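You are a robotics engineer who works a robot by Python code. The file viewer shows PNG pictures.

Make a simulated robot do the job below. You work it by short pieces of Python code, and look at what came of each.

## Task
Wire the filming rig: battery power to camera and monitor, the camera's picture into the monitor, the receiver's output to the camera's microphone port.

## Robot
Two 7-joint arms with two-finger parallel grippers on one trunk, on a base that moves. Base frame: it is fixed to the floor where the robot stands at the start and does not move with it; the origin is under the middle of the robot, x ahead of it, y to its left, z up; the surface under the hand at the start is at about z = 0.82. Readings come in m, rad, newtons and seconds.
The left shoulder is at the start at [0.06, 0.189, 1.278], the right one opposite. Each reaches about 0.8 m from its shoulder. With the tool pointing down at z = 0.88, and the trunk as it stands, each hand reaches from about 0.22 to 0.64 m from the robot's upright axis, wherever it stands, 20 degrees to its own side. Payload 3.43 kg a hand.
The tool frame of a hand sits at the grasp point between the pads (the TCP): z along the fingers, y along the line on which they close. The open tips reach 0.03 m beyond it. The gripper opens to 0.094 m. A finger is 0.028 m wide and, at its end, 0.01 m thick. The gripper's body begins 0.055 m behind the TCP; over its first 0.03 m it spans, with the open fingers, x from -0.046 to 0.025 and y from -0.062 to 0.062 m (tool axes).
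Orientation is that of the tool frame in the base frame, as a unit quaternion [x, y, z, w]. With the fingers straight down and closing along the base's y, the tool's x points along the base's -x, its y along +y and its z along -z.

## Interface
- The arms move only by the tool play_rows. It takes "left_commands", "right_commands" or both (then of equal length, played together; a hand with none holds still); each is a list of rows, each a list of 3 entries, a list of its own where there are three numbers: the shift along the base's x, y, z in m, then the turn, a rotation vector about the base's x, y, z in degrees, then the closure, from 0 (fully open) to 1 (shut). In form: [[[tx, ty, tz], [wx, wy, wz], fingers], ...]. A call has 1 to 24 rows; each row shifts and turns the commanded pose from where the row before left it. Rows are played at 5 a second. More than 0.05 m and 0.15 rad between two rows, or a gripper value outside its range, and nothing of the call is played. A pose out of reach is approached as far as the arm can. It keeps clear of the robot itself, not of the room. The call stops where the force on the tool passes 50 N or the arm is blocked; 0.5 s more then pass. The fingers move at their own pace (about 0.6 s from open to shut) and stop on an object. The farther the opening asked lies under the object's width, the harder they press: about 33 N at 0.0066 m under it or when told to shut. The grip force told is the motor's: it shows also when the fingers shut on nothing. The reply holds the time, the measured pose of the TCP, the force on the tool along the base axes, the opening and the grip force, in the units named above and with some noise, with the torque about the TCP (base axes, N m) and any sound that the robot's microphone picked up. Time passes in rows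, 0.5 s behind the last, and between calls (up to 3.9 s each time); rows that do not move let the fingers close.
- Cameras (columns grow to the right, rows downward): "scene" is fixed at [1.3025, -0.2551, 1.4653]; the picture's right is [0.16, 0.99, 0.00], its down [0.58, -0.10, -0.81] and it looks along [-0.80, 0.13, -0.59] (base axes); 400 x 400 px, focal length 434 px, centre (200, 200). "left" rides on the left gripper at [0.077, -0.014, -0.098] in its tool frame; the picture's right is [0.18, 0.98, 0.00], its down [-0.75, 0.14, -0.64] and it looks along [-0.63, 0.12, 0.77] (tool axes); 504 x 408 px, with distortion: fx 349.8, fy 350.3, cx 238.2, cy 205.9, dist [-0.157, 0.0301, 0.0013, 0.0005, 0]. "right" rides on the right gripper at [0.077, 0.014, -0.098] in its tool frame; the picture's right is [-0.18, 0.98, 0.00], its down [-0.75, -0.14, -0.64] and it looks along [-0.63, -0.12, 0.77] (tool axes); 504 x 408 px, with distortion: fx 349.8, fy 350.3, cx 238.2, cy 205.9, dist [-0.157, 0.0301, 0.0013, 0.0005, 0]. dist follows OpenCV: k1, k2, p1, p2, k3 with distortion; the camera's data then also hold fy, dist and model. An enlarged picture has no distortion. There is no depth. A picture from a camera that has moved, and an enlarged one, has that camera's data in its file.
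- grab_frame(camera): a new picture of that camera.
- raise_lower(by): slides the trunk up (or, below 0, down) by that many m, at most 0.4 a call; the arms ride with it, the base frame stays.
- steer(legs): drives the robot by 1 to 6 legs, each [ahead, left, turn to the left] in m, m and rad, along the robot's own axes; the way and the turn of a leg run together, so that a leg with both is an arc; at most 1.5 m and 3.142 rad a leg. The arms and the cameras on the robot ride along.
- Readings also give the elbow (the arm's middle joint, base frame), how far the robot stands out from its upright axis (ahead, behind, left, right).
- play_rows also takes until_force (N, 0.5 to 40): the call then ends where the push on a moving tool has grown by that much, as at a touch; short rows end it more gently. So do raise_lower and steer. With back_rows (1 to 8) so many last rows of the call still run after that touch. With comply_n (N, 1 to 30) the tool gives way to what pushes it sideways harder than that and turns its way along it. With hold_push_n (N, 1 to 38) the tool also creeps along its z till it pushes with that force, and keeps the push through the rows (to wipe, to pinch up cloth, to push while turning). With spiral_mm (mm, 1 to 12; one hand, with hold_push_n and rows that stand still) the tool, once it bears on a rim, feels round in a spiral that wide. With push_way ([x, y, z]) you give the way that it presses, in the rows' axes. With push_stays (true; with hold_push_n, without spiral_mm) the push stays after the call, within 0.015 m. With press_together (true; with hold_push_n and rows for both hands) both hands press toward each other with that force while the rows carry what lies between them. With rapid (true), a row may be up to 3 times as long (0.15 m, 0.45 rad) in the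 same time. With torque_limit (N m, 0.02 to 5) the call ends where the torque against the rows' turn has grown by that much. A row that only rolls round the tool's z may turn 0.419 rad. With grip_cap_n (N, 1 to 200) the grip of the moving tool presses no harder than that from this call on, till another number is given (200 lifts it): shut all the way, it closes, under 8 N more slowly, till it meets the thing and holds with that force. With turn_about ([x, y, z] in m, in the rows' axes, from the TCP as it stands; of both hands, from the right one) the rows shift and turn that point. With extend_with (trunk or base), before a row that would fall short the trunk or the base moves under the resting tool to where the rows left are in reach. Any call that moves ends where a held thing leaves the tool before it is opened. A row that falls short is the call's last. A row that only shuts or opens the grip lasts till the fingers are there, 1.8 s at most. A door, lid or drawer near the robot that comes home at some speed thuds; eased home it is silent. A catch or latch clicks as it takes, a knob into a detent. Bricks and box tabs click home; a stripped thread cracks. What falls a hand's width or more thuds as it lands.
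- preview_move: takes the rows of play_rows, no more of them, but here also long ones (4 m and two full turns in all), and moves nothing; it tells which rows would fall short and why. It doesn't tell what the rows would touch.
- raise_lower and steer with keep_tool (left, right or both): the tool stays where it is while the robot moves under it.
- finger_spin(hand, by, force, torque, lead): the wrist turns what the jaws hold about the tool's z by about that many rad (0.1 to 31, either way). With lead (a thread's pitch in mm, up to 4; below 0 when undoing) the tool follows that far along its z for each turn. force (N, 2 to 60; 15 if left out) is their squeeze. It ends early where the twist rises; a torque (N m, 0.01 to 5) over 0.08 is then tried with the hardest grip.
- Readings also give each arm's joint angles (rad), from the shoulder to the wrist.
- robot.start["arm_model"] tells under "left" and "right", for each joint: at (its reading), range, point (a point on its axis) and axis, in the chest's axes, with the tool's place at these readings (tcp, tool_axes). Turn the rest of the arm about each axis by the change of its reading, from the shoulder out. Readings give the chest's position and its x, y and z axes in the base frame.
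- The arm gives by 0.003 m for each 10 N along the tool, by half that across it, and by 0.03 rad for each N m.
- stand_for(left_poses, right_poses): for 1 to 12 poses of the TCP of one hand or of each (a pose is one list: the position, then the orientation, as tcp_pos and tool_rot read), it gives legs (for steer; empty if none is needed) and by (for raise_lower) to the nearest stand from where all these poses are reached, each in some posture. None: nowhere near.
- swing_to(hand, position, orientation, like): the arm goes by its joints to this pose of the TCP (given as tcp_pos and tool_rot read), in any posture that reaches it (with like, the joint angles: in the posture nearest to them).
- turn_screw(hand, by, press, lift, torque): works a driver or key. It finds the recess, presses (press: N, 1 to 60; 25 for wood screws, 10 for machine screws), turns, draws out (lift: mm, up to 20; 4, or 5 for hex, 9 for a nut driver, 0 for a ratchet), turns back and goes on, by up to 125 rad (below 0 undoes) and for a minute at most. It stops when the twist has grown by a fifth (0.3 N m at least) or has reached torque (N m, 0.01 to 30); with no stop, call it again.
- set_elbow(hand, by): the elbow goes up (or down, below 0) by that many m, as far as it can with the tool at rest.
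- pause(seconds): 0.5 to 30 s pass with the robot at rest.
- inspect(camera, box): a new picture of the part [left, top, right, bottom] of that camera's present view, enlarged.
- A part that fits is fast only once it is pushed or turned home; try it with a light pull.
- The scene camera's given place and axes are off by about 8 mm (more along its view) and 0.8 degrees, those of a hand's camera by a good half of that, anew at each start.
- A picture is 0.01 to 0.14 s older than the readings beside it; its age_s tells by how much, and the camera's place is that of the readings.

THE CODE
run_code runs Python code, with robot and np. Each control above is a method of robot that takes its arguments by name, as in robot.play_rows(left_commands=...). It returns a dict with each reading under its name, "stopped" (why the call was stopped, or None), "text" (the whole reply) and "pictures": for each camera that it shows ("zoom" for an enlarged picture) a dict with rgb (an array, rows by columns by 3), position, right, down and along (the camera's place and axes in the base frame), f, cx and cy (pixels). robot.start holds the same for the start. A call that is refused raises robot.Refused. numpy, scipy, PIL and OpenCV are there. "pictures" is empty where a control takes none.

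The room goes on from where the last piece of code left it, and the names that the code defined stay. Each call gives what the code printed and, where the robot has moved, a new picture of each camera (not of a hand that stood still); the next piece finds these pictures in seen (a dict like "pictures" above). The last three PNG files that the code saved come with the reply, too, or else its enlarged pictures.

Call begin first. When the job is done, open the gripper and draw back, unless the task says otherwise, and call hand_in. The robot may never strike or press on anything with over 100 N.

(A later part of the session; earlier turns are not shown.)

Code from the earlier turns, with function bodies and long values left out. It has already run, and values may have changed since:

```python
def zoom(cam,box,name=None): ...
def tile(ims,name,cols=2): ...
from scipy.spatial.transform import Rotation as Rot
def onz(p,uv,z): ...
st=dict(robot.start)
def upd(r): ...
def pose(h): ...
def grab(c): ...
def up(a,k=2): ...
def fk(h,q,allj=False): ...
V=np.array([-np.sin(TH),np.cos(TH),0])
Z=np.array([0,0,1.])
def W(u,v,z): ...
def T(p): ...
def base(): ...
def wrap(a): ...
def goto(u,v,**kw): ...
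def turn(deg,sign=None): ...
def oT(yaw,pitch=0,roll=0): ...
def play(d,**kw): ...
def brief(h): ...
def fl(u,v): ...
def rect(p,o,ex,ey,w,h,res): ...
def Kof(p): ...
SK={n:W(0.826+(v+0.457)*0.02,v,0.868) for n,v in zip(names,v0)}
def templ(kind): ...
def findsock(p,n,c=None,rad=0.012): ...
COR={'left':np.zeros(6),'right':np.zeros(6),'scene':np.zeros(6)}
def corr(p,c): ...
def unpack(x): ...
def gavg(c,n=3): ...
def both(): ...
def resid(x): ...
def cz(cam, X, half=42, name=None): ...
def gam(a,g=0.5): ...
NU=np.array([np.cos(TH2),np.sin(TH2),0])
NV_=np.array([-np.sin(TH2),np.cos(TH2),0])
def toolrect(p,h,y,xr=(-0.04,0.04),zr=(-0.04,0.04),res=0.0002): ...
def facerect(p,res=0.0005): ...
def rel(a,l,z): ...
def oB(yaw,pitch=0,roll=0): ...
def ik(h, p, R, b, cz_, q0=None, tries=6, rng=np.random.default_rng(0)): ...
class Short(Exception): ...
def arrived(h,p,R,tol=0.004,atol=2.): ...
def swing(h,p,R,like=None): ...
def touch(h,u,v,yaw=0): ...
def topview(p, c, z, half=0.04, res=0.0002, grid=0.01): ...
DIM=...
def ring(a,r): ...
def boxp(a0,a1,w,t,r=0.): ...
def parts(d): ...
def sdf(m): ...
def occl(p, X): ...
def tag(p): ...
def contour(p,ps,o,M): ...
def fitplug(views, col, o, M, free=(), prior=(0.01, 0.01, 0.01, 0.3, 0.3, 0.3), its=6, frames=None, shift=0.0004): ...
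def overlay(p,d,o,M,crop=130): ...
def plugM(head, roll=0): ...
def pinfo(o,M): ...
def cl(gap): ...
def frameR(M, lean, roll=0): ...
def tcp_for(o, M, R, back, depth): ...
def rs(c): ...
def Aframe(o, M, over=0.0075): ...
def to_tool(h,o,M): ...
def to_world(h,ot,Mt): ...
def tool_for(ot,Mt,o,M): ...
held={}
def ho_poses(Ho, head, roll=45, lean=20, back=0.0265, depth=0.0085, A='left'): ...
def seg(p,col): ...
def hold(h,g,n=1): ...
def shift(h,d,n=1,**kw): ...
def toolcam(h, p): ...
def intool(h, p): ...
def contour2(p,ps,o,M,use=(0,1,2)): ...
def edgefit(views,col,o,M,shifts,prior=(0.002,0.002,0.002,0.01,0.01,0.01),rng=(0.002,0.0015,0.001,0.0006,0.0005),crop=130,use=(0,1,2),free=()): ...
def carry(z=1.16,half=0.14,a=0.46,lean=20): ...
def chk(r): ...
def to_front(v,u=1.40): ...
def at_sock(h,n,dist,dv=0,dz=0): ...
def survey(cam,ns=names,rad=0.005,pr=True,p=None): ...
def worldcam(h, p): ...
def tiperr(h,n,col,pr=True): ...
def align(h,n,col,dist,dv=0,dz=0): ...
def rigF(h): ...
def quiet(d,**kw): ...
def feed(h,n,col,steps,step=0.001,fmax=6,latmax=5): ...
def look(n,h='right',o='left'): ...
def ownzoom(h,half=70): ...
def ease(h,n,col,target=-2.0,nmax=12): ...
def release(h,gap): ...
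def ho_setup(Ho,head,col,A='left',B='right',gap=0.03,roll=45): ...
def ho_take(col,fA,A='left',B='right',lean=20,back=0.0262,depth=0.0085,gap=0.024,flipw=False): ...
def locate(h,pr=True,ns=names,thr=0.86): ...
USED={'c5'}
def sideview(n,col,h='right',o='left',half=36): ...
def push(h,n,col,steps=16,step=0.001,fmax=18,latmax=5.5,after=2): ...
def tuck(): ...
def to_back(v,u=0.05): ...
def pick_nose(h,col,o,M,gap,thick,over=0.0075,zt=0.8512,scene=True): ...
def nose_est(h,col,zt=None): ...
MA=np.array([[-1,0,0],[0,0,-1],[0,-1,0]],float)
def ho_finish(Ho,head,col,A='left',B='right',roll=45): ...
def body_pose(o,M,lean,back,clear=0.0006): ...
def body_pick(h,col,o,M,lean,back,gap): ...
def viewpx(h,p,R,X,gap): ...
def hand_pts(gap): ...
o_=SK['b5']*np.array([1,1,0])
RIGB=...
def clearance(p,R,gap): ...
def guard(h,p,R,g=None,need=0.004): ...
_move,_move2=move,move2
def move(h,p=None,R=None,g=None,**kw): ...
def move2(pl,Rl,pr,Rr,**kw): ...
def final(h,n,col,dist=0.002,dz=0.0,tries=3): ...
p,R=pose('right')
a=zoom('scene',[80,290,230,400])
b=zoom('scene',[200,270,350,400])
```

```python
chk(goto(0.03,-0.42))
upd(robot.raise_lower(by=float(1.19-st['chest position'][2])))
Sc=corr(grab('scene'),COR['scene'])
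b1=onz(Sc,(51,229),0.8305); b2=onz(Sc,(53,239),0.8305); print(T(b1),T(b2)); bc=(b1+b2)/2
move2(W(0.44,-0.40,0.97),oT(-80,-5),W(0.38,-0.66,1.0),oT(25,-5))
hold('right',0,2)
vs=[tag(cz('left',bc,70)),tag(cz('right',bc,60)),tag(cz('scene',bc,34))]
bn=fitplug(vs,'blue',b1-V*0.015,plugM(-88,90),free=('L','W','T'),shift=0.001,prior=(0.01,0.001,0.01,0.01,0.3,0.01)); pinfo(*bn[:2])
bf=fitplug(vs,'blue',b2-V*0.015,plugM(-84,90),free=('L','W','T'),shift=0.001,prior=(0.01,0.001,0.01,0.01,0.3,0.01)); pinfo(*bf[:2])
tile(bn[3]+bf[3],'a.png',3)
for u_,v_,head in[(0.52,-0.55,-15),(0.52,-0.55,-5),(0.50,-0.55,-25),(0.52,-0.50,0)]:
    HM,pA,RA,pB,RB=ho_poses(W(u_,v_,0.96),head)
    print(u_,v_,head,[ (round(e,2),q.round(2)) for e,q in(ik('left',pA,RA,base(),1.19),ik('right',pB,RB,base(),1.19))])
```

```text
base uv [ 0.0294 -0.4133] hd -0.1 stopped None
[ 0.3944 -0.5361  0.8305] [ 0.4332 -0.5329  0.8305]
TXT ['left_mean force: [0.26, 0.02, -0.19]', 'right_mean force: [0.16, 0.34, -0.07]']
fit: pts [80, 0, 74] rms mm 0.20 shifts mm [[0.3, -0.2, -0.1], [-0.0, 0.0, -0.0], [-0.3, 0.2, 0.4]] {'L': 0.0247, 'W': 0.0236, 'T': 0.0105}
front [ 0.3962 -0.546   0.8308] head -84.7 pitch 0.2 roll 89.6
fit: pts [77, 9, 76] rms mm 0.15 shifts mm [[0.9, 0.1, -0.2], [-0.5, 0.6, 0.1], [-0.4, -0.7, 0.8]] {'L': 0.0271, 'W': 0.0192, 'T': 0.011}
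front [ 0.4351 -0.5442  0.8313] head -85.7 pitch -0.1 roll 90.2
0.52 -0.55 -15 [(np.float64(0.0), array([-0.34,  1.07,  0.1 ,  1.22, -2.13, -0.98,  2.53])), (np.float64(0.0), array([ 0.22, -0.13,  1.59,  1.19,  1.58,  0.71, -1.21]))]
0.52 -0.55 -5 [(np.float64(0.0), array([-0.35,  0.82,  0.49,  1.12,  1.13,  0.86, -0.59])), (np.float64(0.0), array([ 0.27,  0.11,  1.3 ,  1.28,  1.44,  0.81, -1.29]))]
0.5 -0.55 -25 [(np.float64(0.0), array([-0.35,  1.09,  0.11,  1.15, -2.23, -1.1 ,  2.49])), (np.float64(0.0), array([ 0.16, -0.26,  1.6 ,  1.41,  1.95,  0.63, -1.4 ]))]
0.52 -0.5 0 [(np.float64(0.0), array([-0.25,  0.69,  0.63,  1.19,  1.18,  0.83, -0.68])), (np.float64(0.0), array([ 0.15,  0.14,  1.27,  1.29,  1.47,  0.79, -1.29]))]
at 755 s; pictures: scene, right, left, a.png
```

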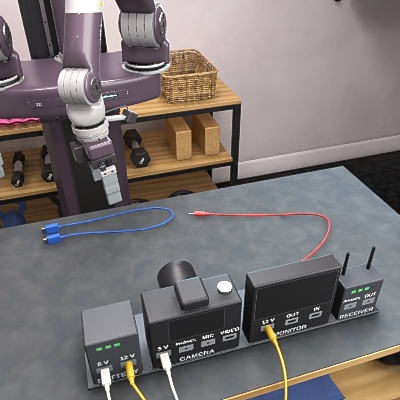

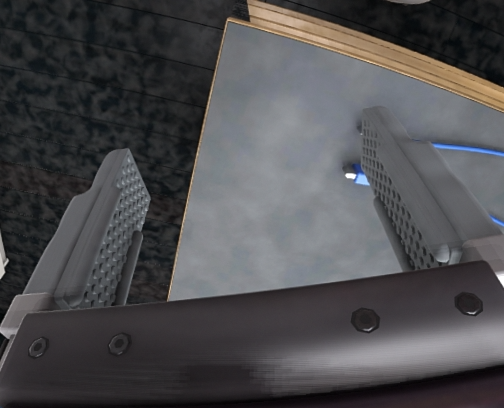

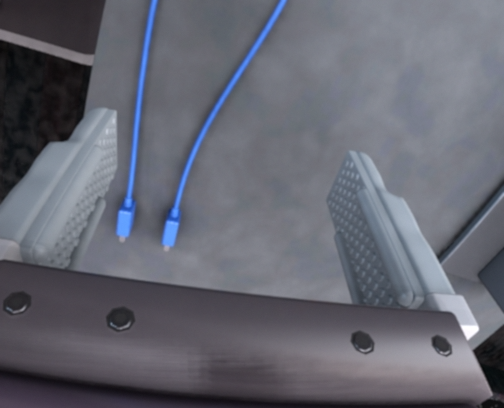

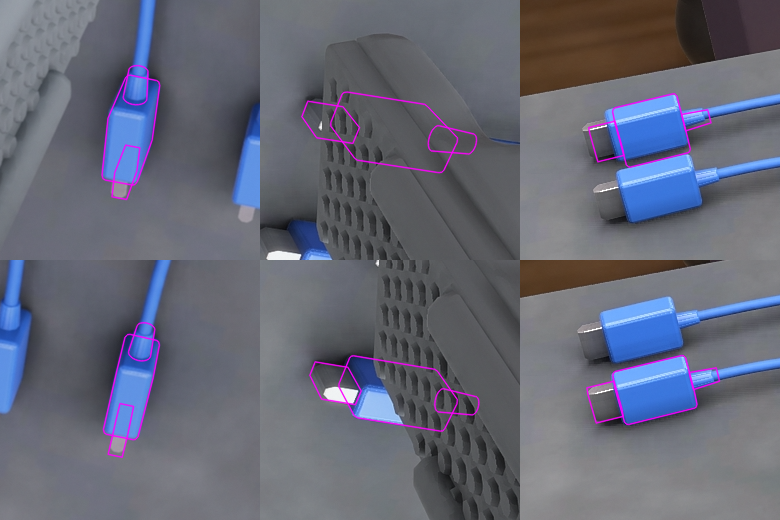

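```python
move('left',W(0.44,-0.44,0.97),oT(-85,-5))
move('right',W(0.40,-0.64,0.895),oT(75,25),step=0.02)
vs=[tag(cz('left',bc,60)),tag(cz('right',bc-V*0.015,55)),tag(cz('scene',bc,34))]
tile([vs[0],gam(vs[1],0.8)[::-1,::-1],vs[2]],'a.png',3)
```

```text
at 758 s; pictures: scene, right, left, a.png
```

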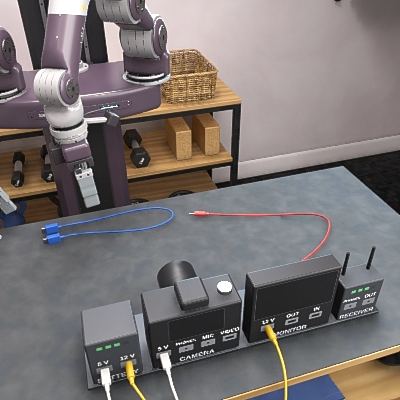

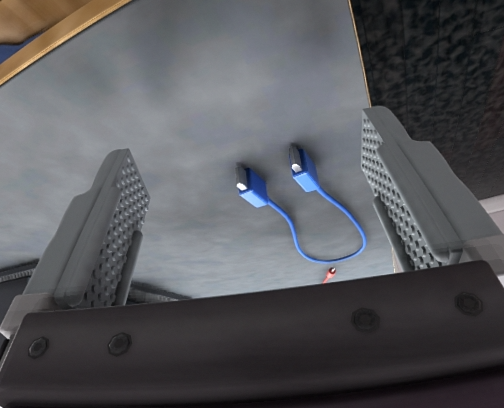

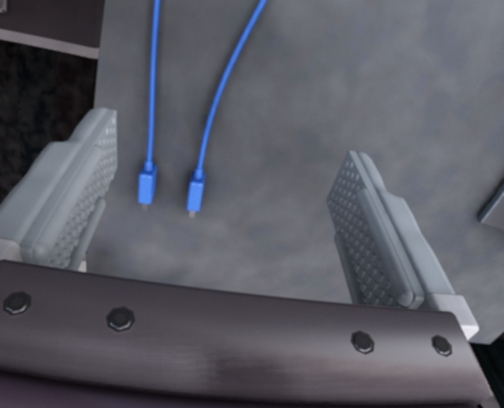

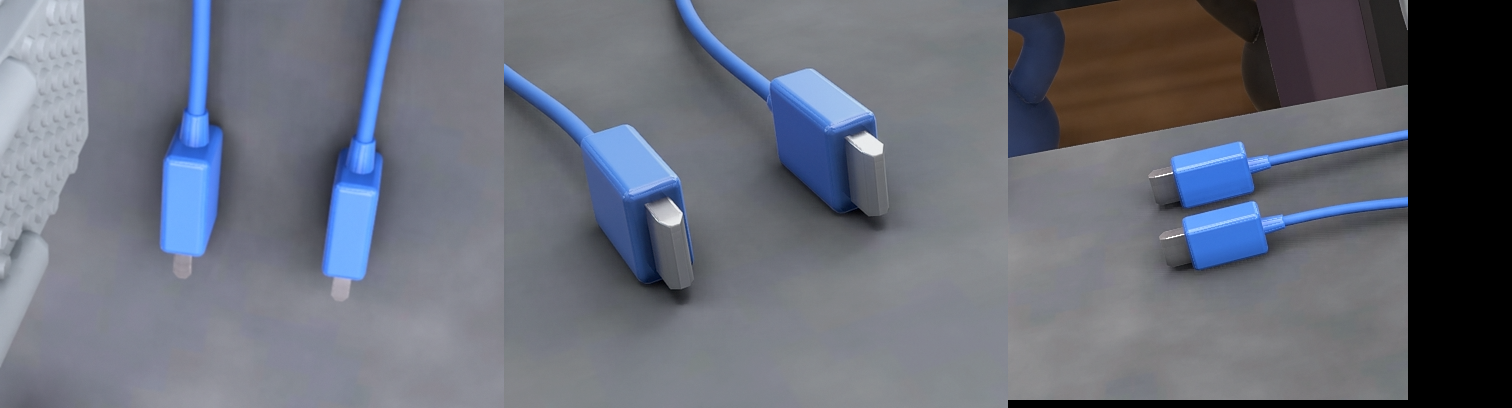

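```python
DIM['blue'].update(L=0.0275,W=0.0195,T=0.011,tl=0.009)
bf=fitplug(vs,'blue',W(0.435,-0.545,0.83),plugM(-85,90),free=('L','W','T'),shift=0.001,prior=(0.01,0.0005,0.01,0.01,0.3,0.01)); pinfo(*bf[:2])
bn=fitplug(vs,'blue',W(0.396,-0.549,0.83),plugM(-85,90),free=('L','W','T'),shift=0.001,prior=(0.01,0.0005,0.01,0.01,0.3,0.01)); pinfo(*bn[:2])
tile(bn[3]+bf[3],'a.png',3)
```

```text
fit: pts [101, 89, 76] rms mm 0.19 shifts mm [[1.1, 0.4, 0.3], [0.1, 0.2, -1.7], [-1.2, -0.6, 2.0]] {'L': 0.0274, 'W': 0.0188, 'T': 0.0112}
front [ 0.4359 -0.5447  0.8301] head -85.6 pitch 0.2 roll 90.6
fit: pts [105, 105, 77] rms mm 0.26 shifts mm [[0.9, 0.6, -0.4], [-0.1, -1.0, -2.4], [-0.8, 0.3, 1.1]] {'L': 0.0263, 'W': 0.0234, 'T': 0.0106}
front [ 0.396  -0.5478  0.8296] head -84.9 pitch 0.1 roll 90.1
at 758 s; pictures: a.png
```

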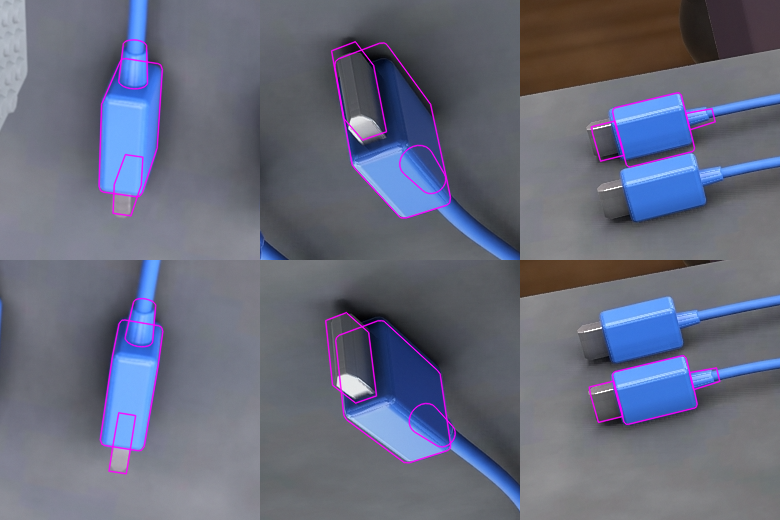

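```python
DIM['blue'].update(L=0.0275,W=0.0196,T=0.011,rl=0.0085,r1=0.0034,r2=0.0027,tl=0.009,tw=0.014,tt=0.0045)
def pick_nose(h,col,o,M,gap,over=0.008,zt=0.8515):
    thick=DIM[col]['T']; p,R=Aframe(o,M,over); p[2]=zt
    move(h,p+Z*0.04,R,g=cl(gap))
    z1=tag(cz(h,o-M[:,0]*0.01,70))
    Mv=plugM(np.degrees(np.arctan2(*T(M[:,0])[[1,0]])),90)
    f=fitplug([z1],col,o,Mv,prior=(0.002,0.0002,0.002,0.01,0.05,0.01),shift=0.001); pinfo(*f[:2])
    if np.linalg.norm(f[0]-o)>0.004: raise Short('plug not where expected')
    p,R=Aframe(*f[:2],over); p[2]=zt
    r=move(h,p,R,step=0.005,until_force=4); brief(h)
    if r['stopped']: raise Short('touched')
    zz=zt-o[2]
    held[h]=(np.array([0.014-over,to_tool(h,*f[:2])[0][1],zz]),MA)
    e=edgefit([ownzoom(h)],col,*held[h],[1e-5],crop=150,prior=(0.003,0.0007,0.002,0.003,0.02,0.003),use=(0,1),rng=(0.003,0.002,0.001,0.0006,0.0005))
    d=e[0]-np.array([0.014-over,0,zz]); d[2]=0; print('off',d)
    if np.linalg.norm(d)>0.0012: shift(h,pose(h)[1].as_matrix()@d,until_force=4)
    quiet({h:[[[0,0,0],[0,0,0],cl(thick+0.006)]]}); quiet({h:[[[0,0,0],[0,0,0],1.0]]*2}); brief(h)
    held[h]=(np.array([0.014-over,0,zz]),MA)
    g=edgefit([ownzoom(h)],col,*held[h],[1e-5],crop=150,prior=(0.003,0.0007,0.001,0.003,0.003,0.01),use=(0,1)); print(g[0])
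    held[h]=(g[0],MA)
    tile([up(e[3][0]),up(g[3][0])],'a.png',2)
move('right',W(0.40,-0.72,1.02),oT(0,10),g=cl(0.04))
o=W(0.3965,-0.548,0.8298)
p,R=Aframe(o,plugM(-85)); move('left',p+Z*0.10,R,g=cl(0.026))
pick_nose('left','blue',o,plugM(-85,90),0.026)
```

```text
fit: pts [163] rms mm 0.16 shifts mm [[0.2, 0.1, -1.5]] {}
front [ 0.3973 -0.5475  0.8297] head -84.9 pitch 0.1 roll 91.4
left uvz [ 0.3981 -0.5533  0.8496] z [ 0.004 -0.01  -1.   ] x [-0.088  0.996 -0.01 ] F [-1.1  0.1 -0.8] gap 0.0256 gf 0.1 q [-0.81  1.18 -0.13  1.67  0.01  0.41 -0.68]
edge pts [234] d mm [0.1 0.2 0.1] rot deg [ 0.  -0.5 -0. ] shifts [[-0.0, -0.0, -0.0]]
off [-0.0001 -0.0004  0.    ]
left uvz [ 0.3983 -0.552   0.8514] z [ 0.003 -0.009 -1.   ] x [-0.088  0.996 -0.009] F [-0.1 -0.4  0.1] gap 0.0098 gf 33.6 q [-0.81  1.18 -0.13  1.67  0.01  0.42 -0.68]
edge pts [157] d mm [-0.1  0.6 -0.5] rot deg [-0.1 -0.  -0.1] shifts [[0.0, 0.0, -0.0]]
[0.0061 0.0005 0.0211]
at 768 s; pictures: scene, right, left, a.png
```

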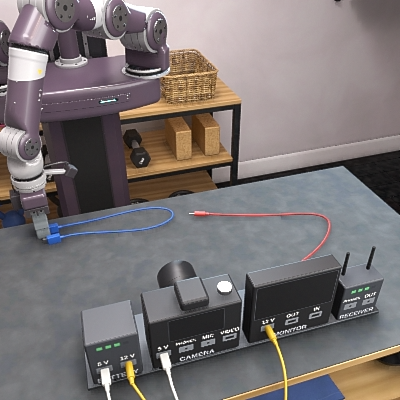

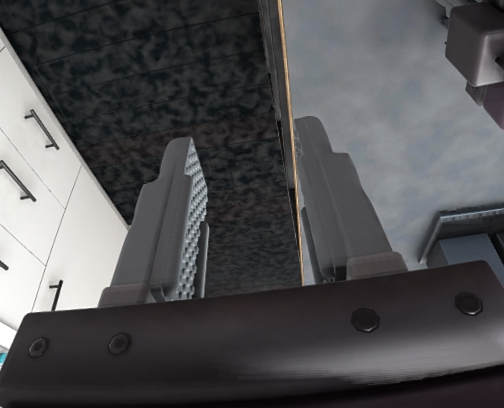

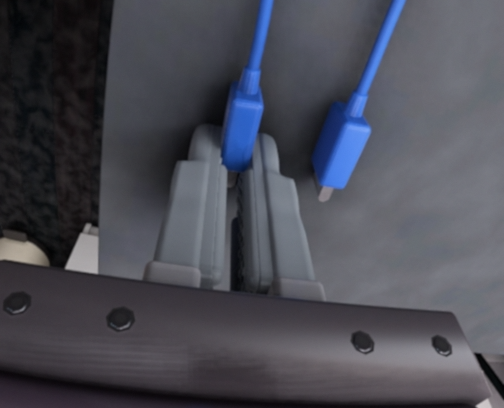

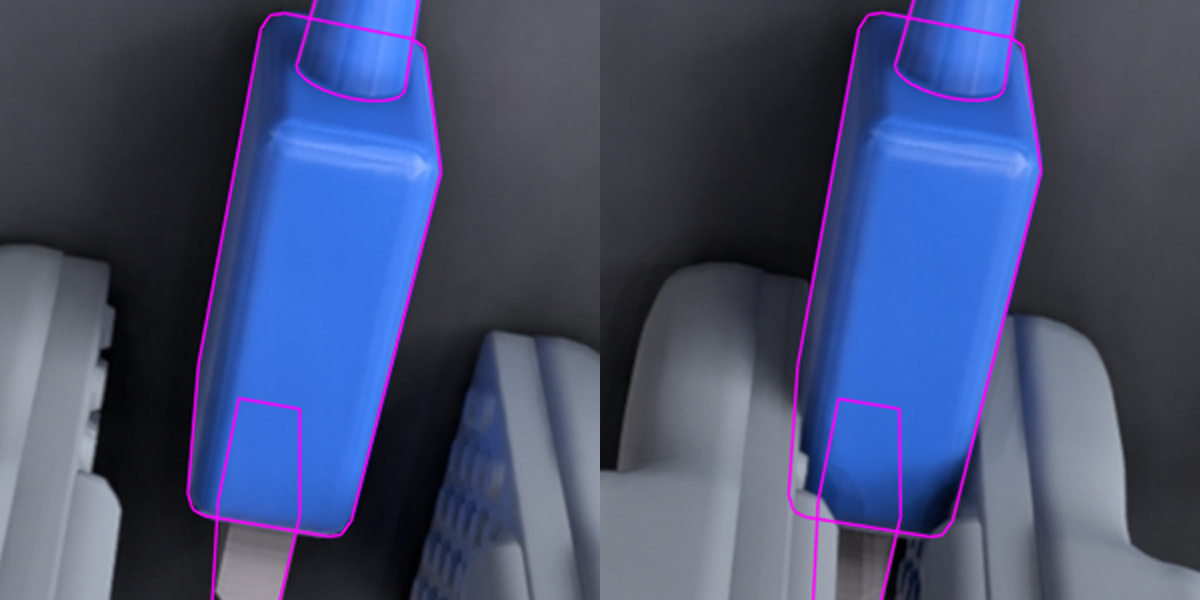

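```python
DIM['blue'].update(T=0.0105)
p,R=pose('left')
move('left',p+Z*0.045+V*0.005,R,step=0.01)
move('left',W(0.52,-0.53,0.94),oT(-50),step=0.015,astep=4)
a=zoom('scene',[0,140,200,290],'a.png')
```

```text
at 771 s; pictures: scene, left, a.png
```

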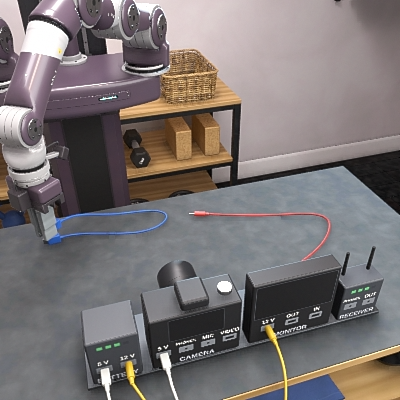

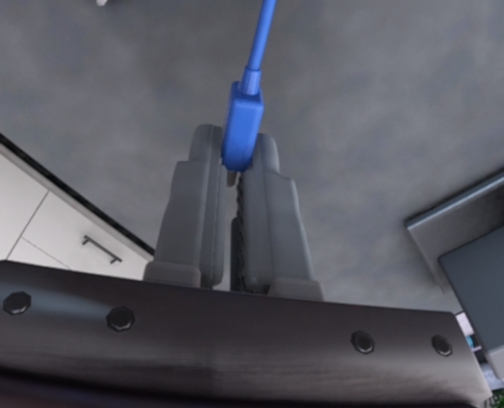

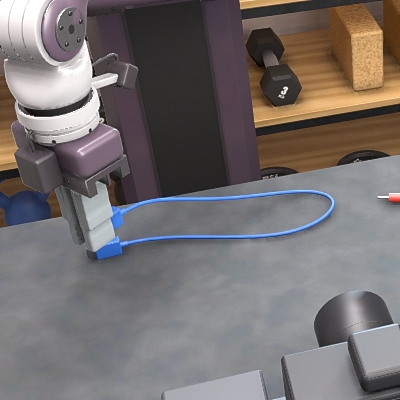

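```python
def ho_setup(Ho,head,col,A='left',B='right',gap=0.03,roll=45):
    HM,pA,RA,pB,RB=ho_poses(Ho,head,roll=roll,A=A)
    pA,RA=tool_for(*held[A],Ho,HM)
    for h,p,R in((A,pA,RA),(B,pB,RB)):
        e,q=ik(h,p,R,base(),st['chest position'][2]); print(h,round(e,2),q.round(2))
        if e>0.1: raise Short('ik')
    move(B,pB-RB.as_matrix()[:,2]*0.10+Z*0.02,RB,g=cl(gap),step=0.02,astep=5)
    move(A,pA,RA,step=0.02,astep=4,check=False)
    if np.degrees((RA*pose(A)[1].inv()).magnitude())>1: move(A,pA,RA,step=0.02,astep=4)
    arrived(A,pA,RA)
    move(B,pB-RB.as_matrix()[:,2]*0.04,RB)
    o,M=to_world(A,*held[A])
    vs=[ownzoom(A),intool(A,tag(cz(B,o-M[:,0]*0.015,60)))]
    f=edgefit(vs,col,*held[A],[1e-5,0.0015],crop=150,prior=(0.0015,0.0015,0.0015,0.01,0.01,0.03),use=(0,1)); print(f[0])
    tile([up(a) for a in f[3]],'a.png',2)
    return f,HM
f,HM=ho_setup(W(0.53,-0.52,0.955),-2,'blue',gap=0.036)
```

```text
left 0.0 [-0.29  0.78  0.56  1.11  1.14  0.85 -0.61]
right 0.0 [ 0.19  0.2   1.19  1.32  1.48  0.79 -1.31]
edge pts [158, 141] d mm [-0.8  1.9  0.2] rot deg [-0.6 -0.3  0.4] shifts [[-0.0, -0.0, -0.0], [1.6, 0.0, -0.5]]
[0.0069 0.0003 0.0193]
at 780 s; pictures: scene, right, left, a.png
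```

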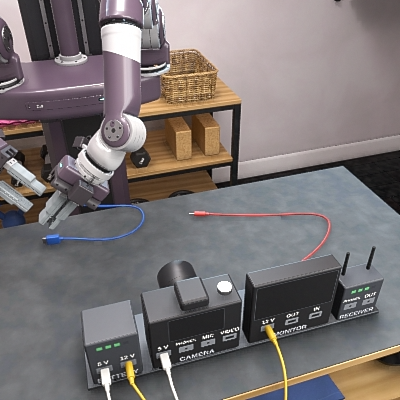

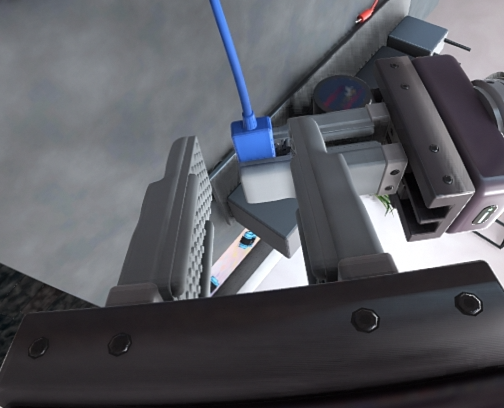

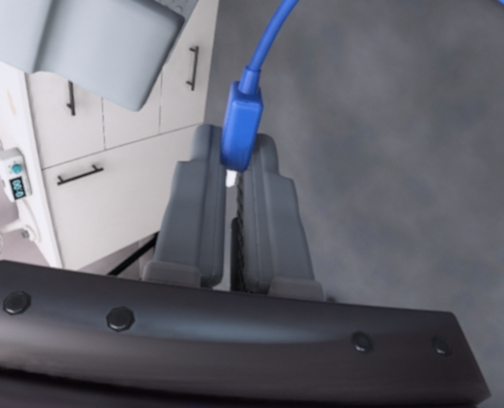

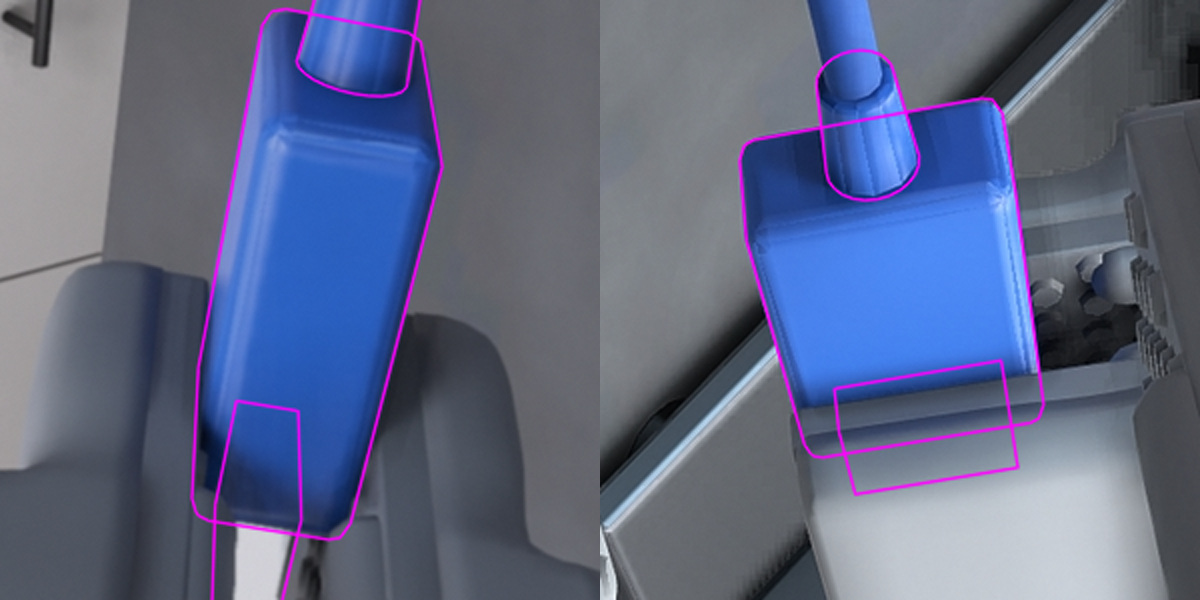

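```python
g=ho_take('blue',f,back=0.0268,depth=0.009,gap=0.032)
```

```text
edge pts [116] d mm [-0.2 -0.4  1.1] rot deg [ 0.  0. -0.] shifts [[-0.0, -0.0, -0.0]]
edge pts [126] d mm [-0.8 -1.2  0.8] rot deg [ 0.  0. -0.] shifts [[0.0, -0.0, -0.0]]
edge pts [137] d mm [-0.5  0.2 -0.8] rot deg [ 0. -0. -0.] shifts [[0.0, 0.0, 0.0]]
in B [-0.0256  0.0003  0.0301] goal [-0.0252  0.      0.0302]
right uvz [ 0.4966 -0.5321  0.9718] z [ 0.372  0.636 -0.676] x [-0.928  0.27  -0.257] F [-0.1  1.4  0.6] gap 0.0189 gf 32.9 q [ 0.17  1.02 -0.37  2.35  1.8   0.78 -1.74]
left uvz [ 0.537  -0.5056  0.9718] z [-0.026 -0.706 -0.707] x [-0.999  0.04  -0.003] F [-0.8 -1.  -1.3] gap 0.0098 gf 33.4 q [-0.29  1.08 -0.11  1.59  1.23  0.82 -0.75]
edge pts [146] d mm [ 2.3 -1.3 -2.5] rot deg [ 0.   0.4 -0.1] shifts [[-0.0, -0.0, 0.0]]
[-0.0265 -0.0013  0.0333]
at 786 s; pictures: scene, right, left, a.png
```

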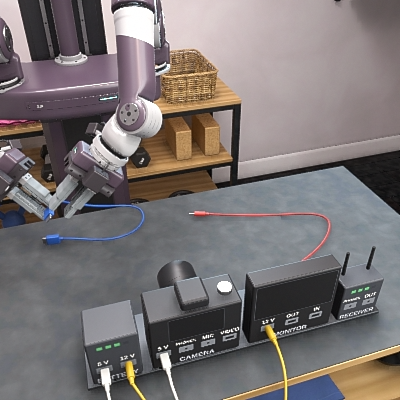

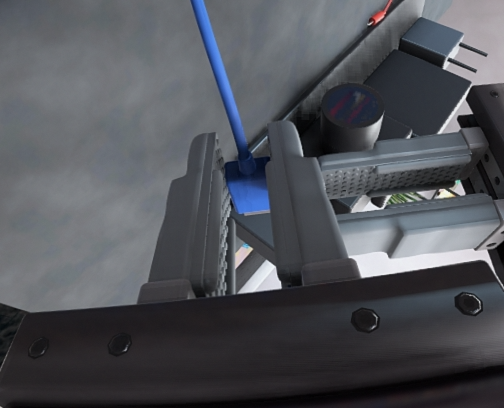

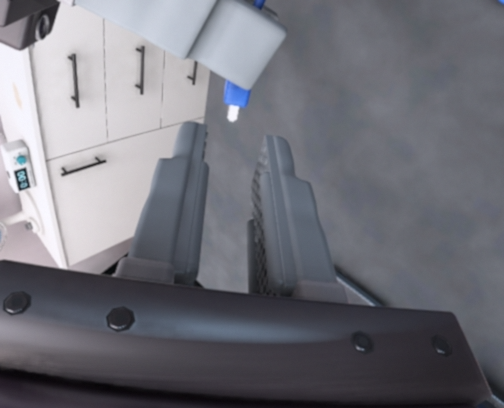

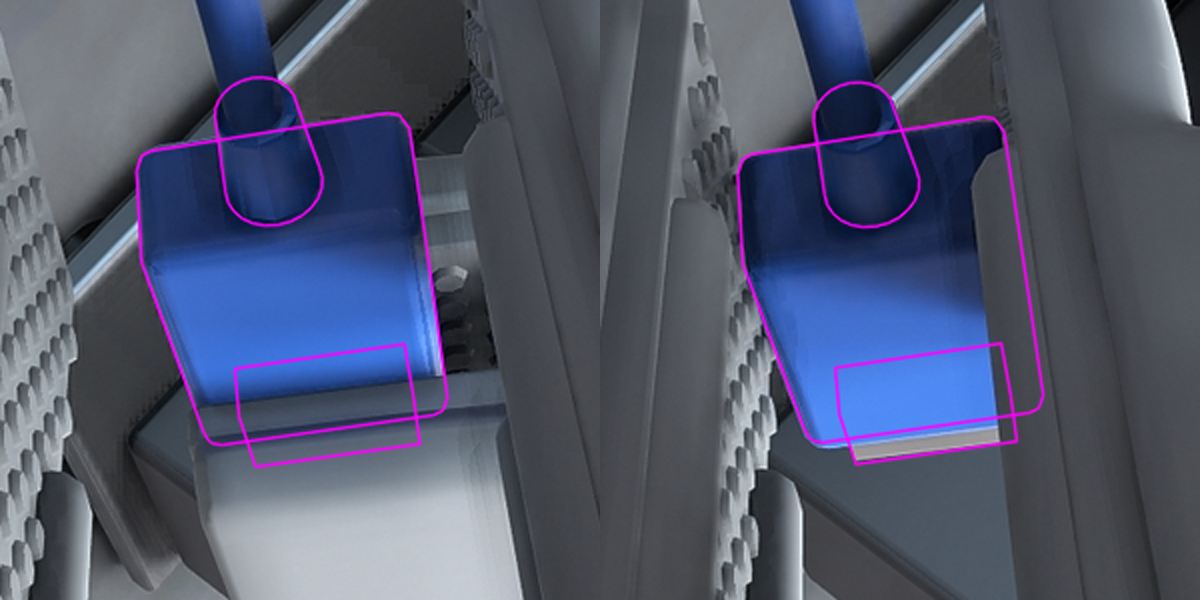

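```python
held['right']=(np.array([-0.0252,-0.0012,0.0320]),held['right'][1])
move('left',W(0.53,-0.38,1.02),oT(-10,0),g=cl(0.04),step=0.02,astep=5)
p,R=tool_for(*held['right'],W(0.58,-0.70,1.03),plugM(-30,0)); move('right',p,R,step=0.015,astep=4)
Sc=corr(grab('scene'),COR['scene'])
z2=tag(cz('scene',W(0.435,-0.53,0.825),34)); z1=tag(cz('left',W(0.435,-0.53,0.825),80))
tile([z1,z2,zoom('scene',[0,140,200,290])],'a.png',3)
```

```text
at 793 s; pictures: scene, right, left, a.png
```

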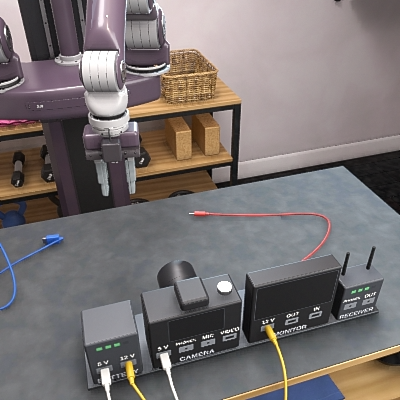

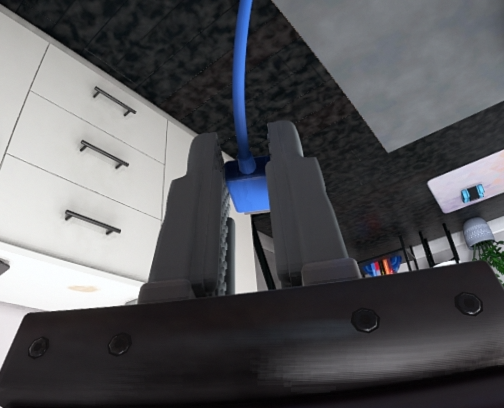

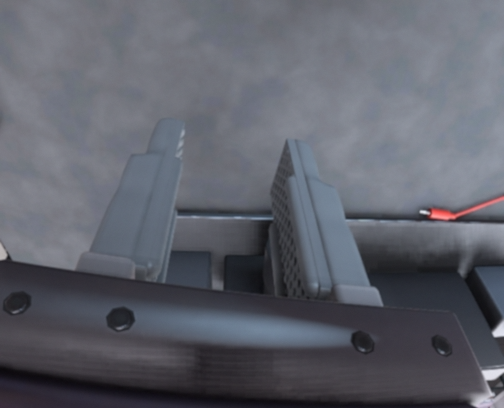

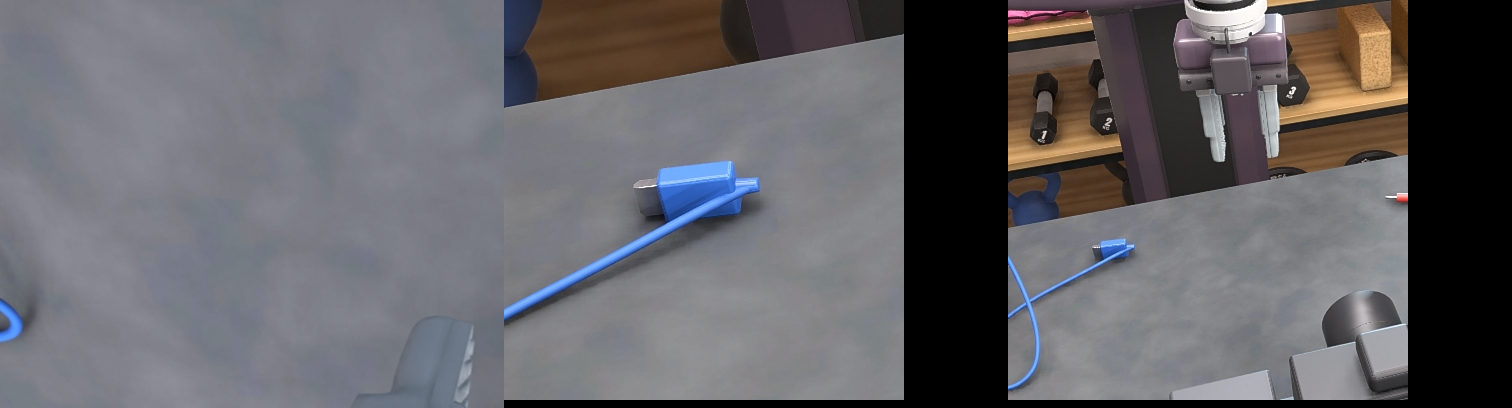

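```python
move('left',W(0.46,-0.50,0.99),oT(-85,-5),g=0,step=0.02,astep=5)
z1=tag(cz('left',W(0.44,-0.55,0.825),70)); z2=tag(cz('scene',W(0.435,-0.53,0.825),34))
tile([topview(z1,W(0.44,-0.55,0),0.826,half=0.06,res=0.0003),z1],'a.png',2)
```

```text
at 796 s; pictures: scene, left, a.png
```

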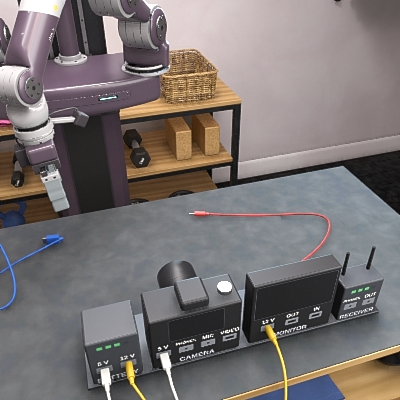

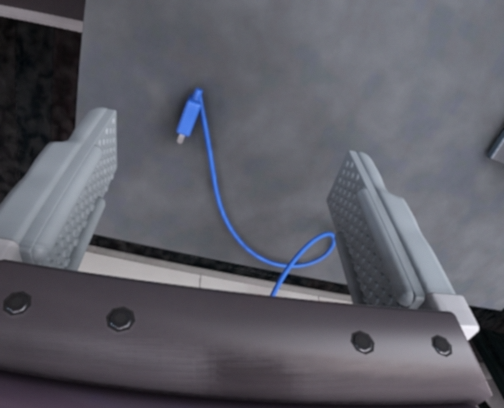

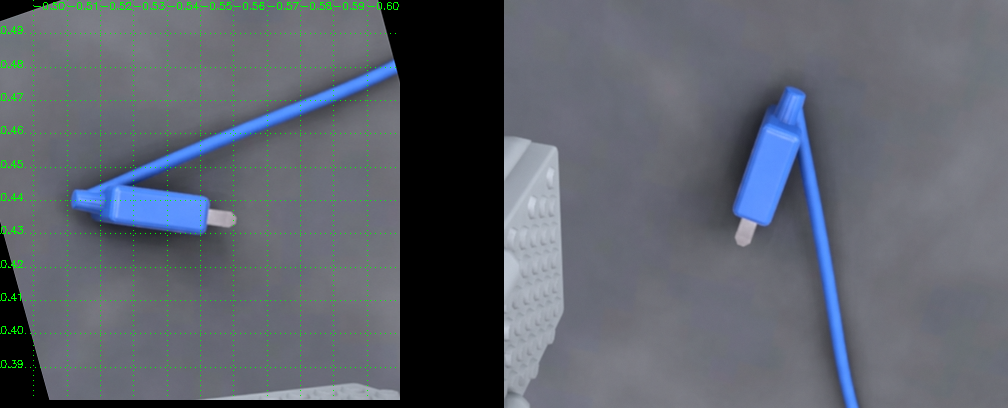

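```python
pb=edgefit([z1,z2],'blue',W(0.4355,-0.549,0.8298),plugM(-97,90),[0.001,0.001],prior=(0.003,0.0003,0.003,0.02,0.1,0.01),rng=(0.003,0.002,0.001,0.0006,0.0005)); pinfo(*pb[:2])
tile(pb[3],'b.png',2)
p,R=Aframe(*pb[:2]); move('left',p+Z*0.09,R,g=cl(0.0195))
pick_nose('left','blue',pb[0],pb[1],0.0195)
```

```text
edge pts [127, 109] d mm [-2.   0.2  1.4] rot deg [-1.6 -0.9 -0.4] shifts [[1.2, 0.5, 0.1], [-1.3, -0.3, 1.8]]
front [ 0.4343 -0.5468  0.83  ] head -97.9 pitch -0.4 roll 88.4
fit: pts [168] rms mm 0.16 shifts mm [[0.3, 0.2, 0.7]] {}
front [ 0.4356 -0.5462  0.83  ] head -97.2 pitch -0.2 roll 89.9
TXT ["stopped in row 9 (left hand): the force on the tool changed by as much as was asked; the commanded pose now lies on the row's line, as far along as the tool got"]
STOPPED: stopped in row 9 (left hand): the force on the tool changed by as much as was asked; the commanded pose now lies on the row's line, as far along as the tool got
left uvz [ 0.4363 -0.5503  0.8535] z [ 0.006  0.005 -1.   ] x [0.123 0.992 0.006] F [0.3 0.4 0.5] gap 0.0197 gf 0.0 q [-0.76  1.18 -0.01  1.46 -0.02  0.52 -0.92]
Traceback (most recent call last):
  File "code109", line 5, in <module>
    pick_nose('left','blue',pb[0],pb[1],0.0195)
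    ~~~~~~~~~^^^^^^^^^^^^^^^^^^^^^^^^^^^^^^^^^^
  File "code103", line 12, in pick_nose
    if r['stopped']: raise Short('touched')
                     ^^^^^^^^^^^^^^^^^^^^^^
Short: touched
at 801 s; pictures: scene, left, b.png
```

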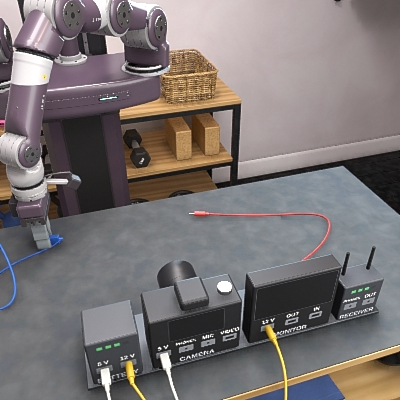

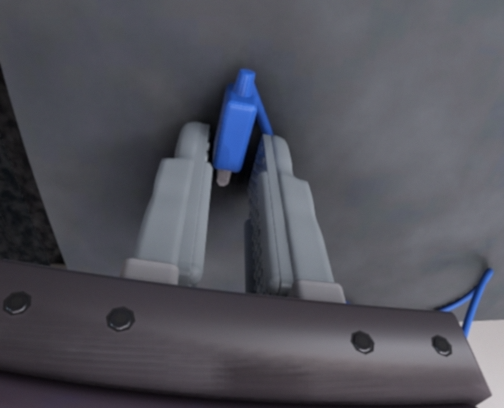

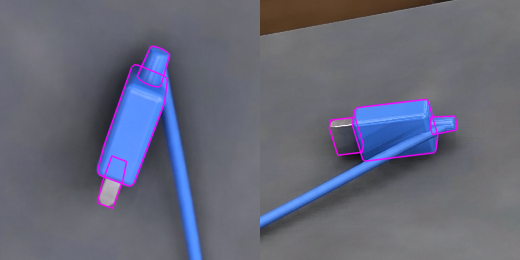

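```python
shift('left',Z*0.004); brief('left')
zz=0.0275
held['left']=(np.array([0.005,-0.002,zz]),MA@Rot.from_euler('y',0,degrees=True).as_matrix())
e=edgefit([ownzoom('left')],'blue',*held['left'],[1e-5],crop=180,prior=(0.004,0.001,0.004,0.01,0.15,0.003),use=(0,1),rng=(0.004,0.003,0.002,0.001,0.0006,0.0005)); print(e[0],e[1][:,0])
tile([up(e[3][0])],'a.png',1)
```

```text
left uvz [ 0.4347 -0.55    0.8572] z [ 0.006  0.002 -1.   ] x [0.123 0.992 0.003] F [0.5 1.  0.3] gap 0.0197 gf 0.1 q [-0.76  1.17 -0.01  1.47 -0.02  0.51 -0.92]
edge pts [221] d mm [ 1.2  0.9 -2.1] rot deg [-1.4  2.7 -0. ] shifts [[-0.0, 0.0, -0.0]]
[0.0038 0.0001 0.0266] [-0.9989  0.0471  0.001 ]
at 802 s; pictures: scene, left, a.png
```

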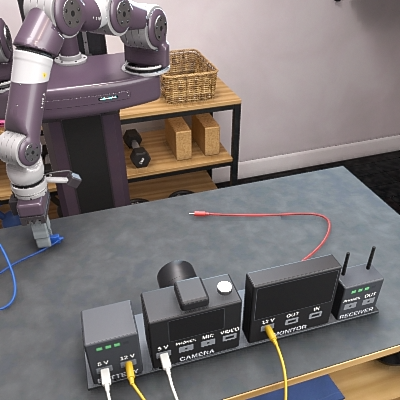

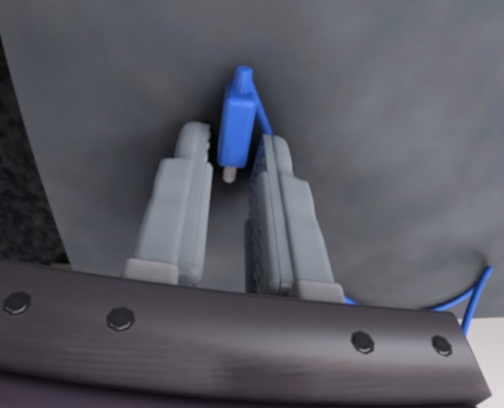

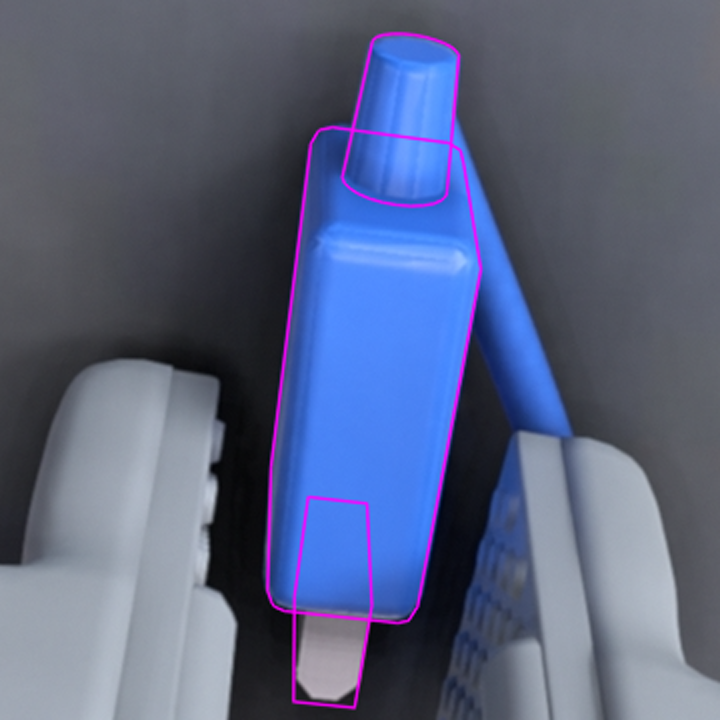

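```python
Rm=pose('left')[1].as_matrix(); shift('left',-Rm[:,0]*0.0018)
quiet({'left':[[[0,0,0],[0,0,0],cl(0.014)]]}); quiet({'left':[[[0,0,0],[0,0,0],1.0]]*2}); brief('left')
p,R=pose('left'); move('left',p+Z*0.04,R,step=0.008); brief('left')
held['left']=(np.array([0.0056,0,0.0266]),MA)
g=edgefit([ownzoom('left')],'blue',*held['left'],[1e-5],crop=180,prior=(0.003,0.0007,0.001,0.003,0.003,0.03),use=(0,1)); print(g[0]); held['left']=(g[0],g[1])
tile([up(g[3][0])],'a.png',1)
```

```text
left uvz [ 0.4348 -0.55    0.8586] z [ 0.004 -0.005 -1.   ] x [ 0.123  0.992 -0.004] F [ 0.2 -0.   0.1] gap 0.01 gf 33.0 q [-0.75  1.17 -0.01  1.46  0.    0.52 -0.94]
left uvz [ 0.4361 -0.5513  0.8981] z [ 0.004 -0.005 -1.   ] x [ 0.123  0.992 -0.004] F [0.1 0.5 0.4] gap 0.01 gf 32.9 q [-0.75  1.07 -0.02  1.52  0.    0.57 -0.94]
edge pts [167] d mm [-1.3  0.6  0.2] rot deg [-0.1  0.2 -0.7] shifts [[0.0, -0.0, -0.0]]
[ 0.0069 -0.0002  0.026 ]
at 805 s; pictures: scene, left, a.png
```

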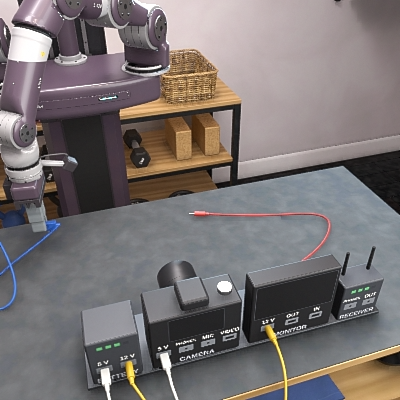

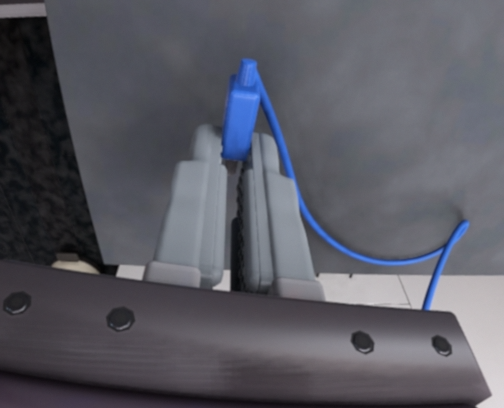

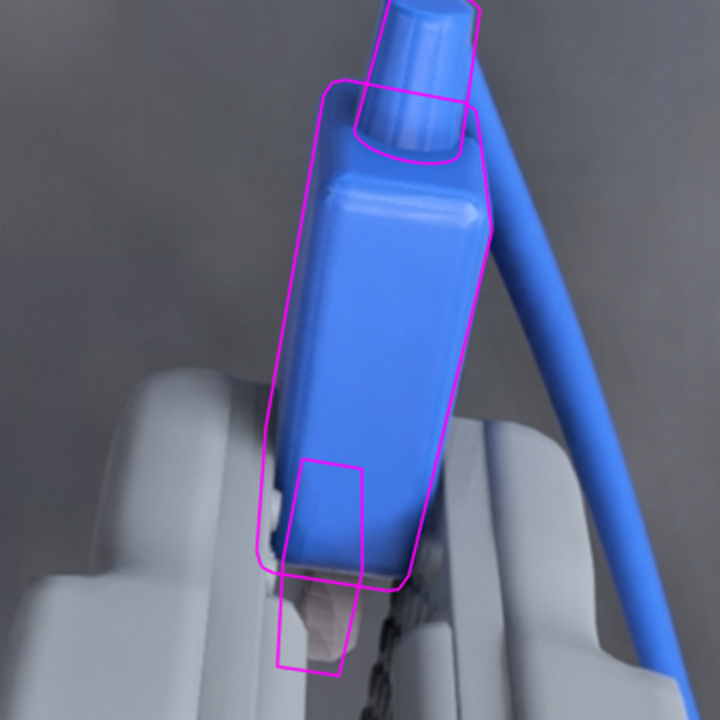

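```python
g=edgefit([ownzoom('left')],'blue',*held['left'],[1e-5],crop=180,prior=(0.003,0.001,0.002,0.1,0.1,0.05)); print(g[0],g[1])
tile([up(g[3][0]),up(cz('scene',pose('left')[0]-Z*0.02,34),1.8)],'a.png',2)
```

```text
edge pts [201] d mm [ 0.3 -1.8 -0.6] rot deg [-1.4  1.3 -1.3] shifts [[-0.0, 0.0, 0.0]]
[0.0065 0.0004 0.0278] [[-0.9991 -0.0343 -0.0265]
 [ 0.0256  0.0267 -0.9993]
 [ 0.035  -0.9991 -0.0258]]
at 805 s; pictures: a.png
```

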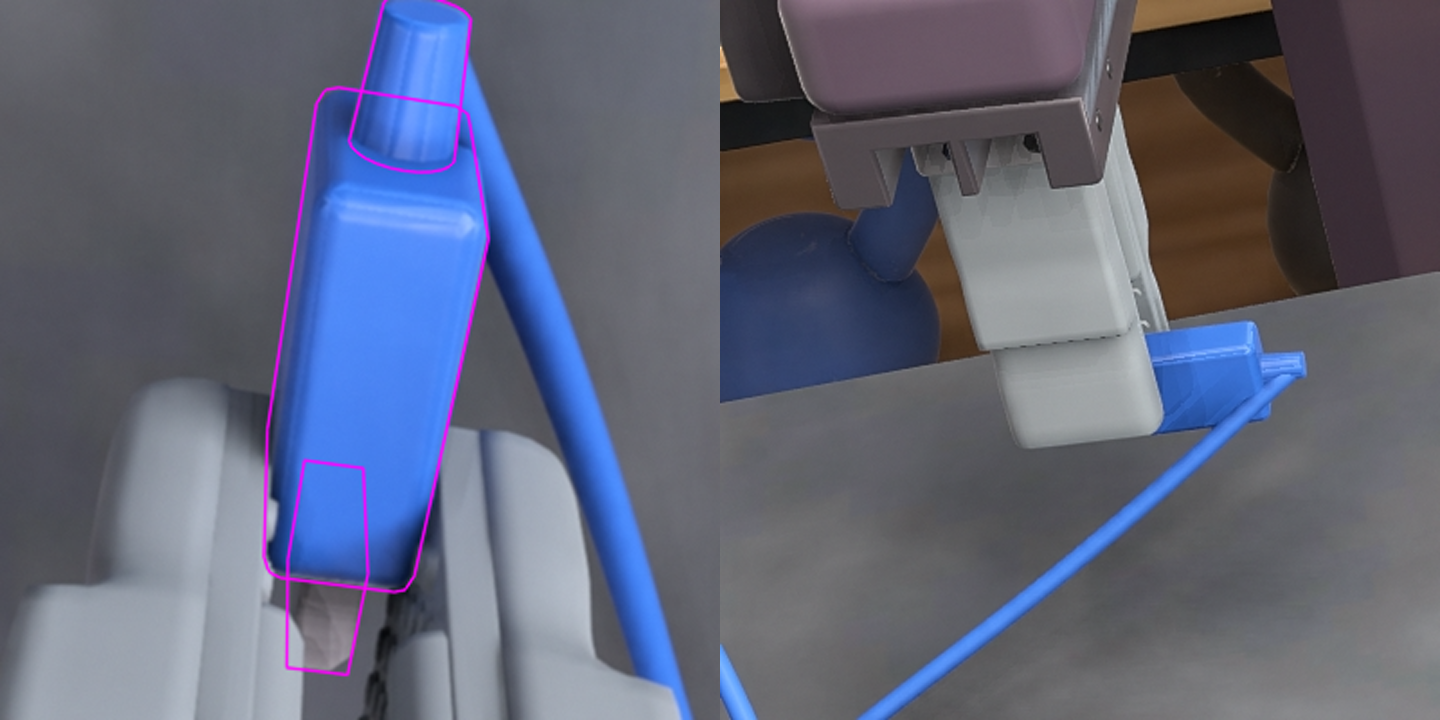

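```python
held['left']=(g[0],g[1])
upd(robot.raise_lower(by=0.08))
pr,Rr_=pose('right')
move2(W(0.48,-0.45,1.14),oT(-90),W(0.55,-0.68,1.17),Rr_,step=0.015,astep=4)
a=zoom('scene',[0,40,200,290])
carry(z=1.18,half=0.17)
b=zoom('scene',[0,40,200,290]); tile([a,b],'a.png',2); brief('left'); brief('right')
```

```text
left uvz [ 0.4901 -0.2432  1.18  ] z [-0.    -0.004 -1.   ] x [-1.     0.001  0.   ] F [ 0.6  0.  -0.4] gap 0.0099 gf 33.5 q [-0.04  0.47 -0.03  1.84  0.    0.86  0.04]
right uvz [ 0.4888 -0.5843  1.1822] z [ 0.338  0.001 -0.941] x [-0.941  0.001 -0.338] F [ 0.9  0.5 -1.1] gap 0.0189 gf 33.5 q [-0.06  0.43 -0.25  2.27 -0.06  0.35  0.12]
at 816 s; pictures: scene, right, left, a.png
```

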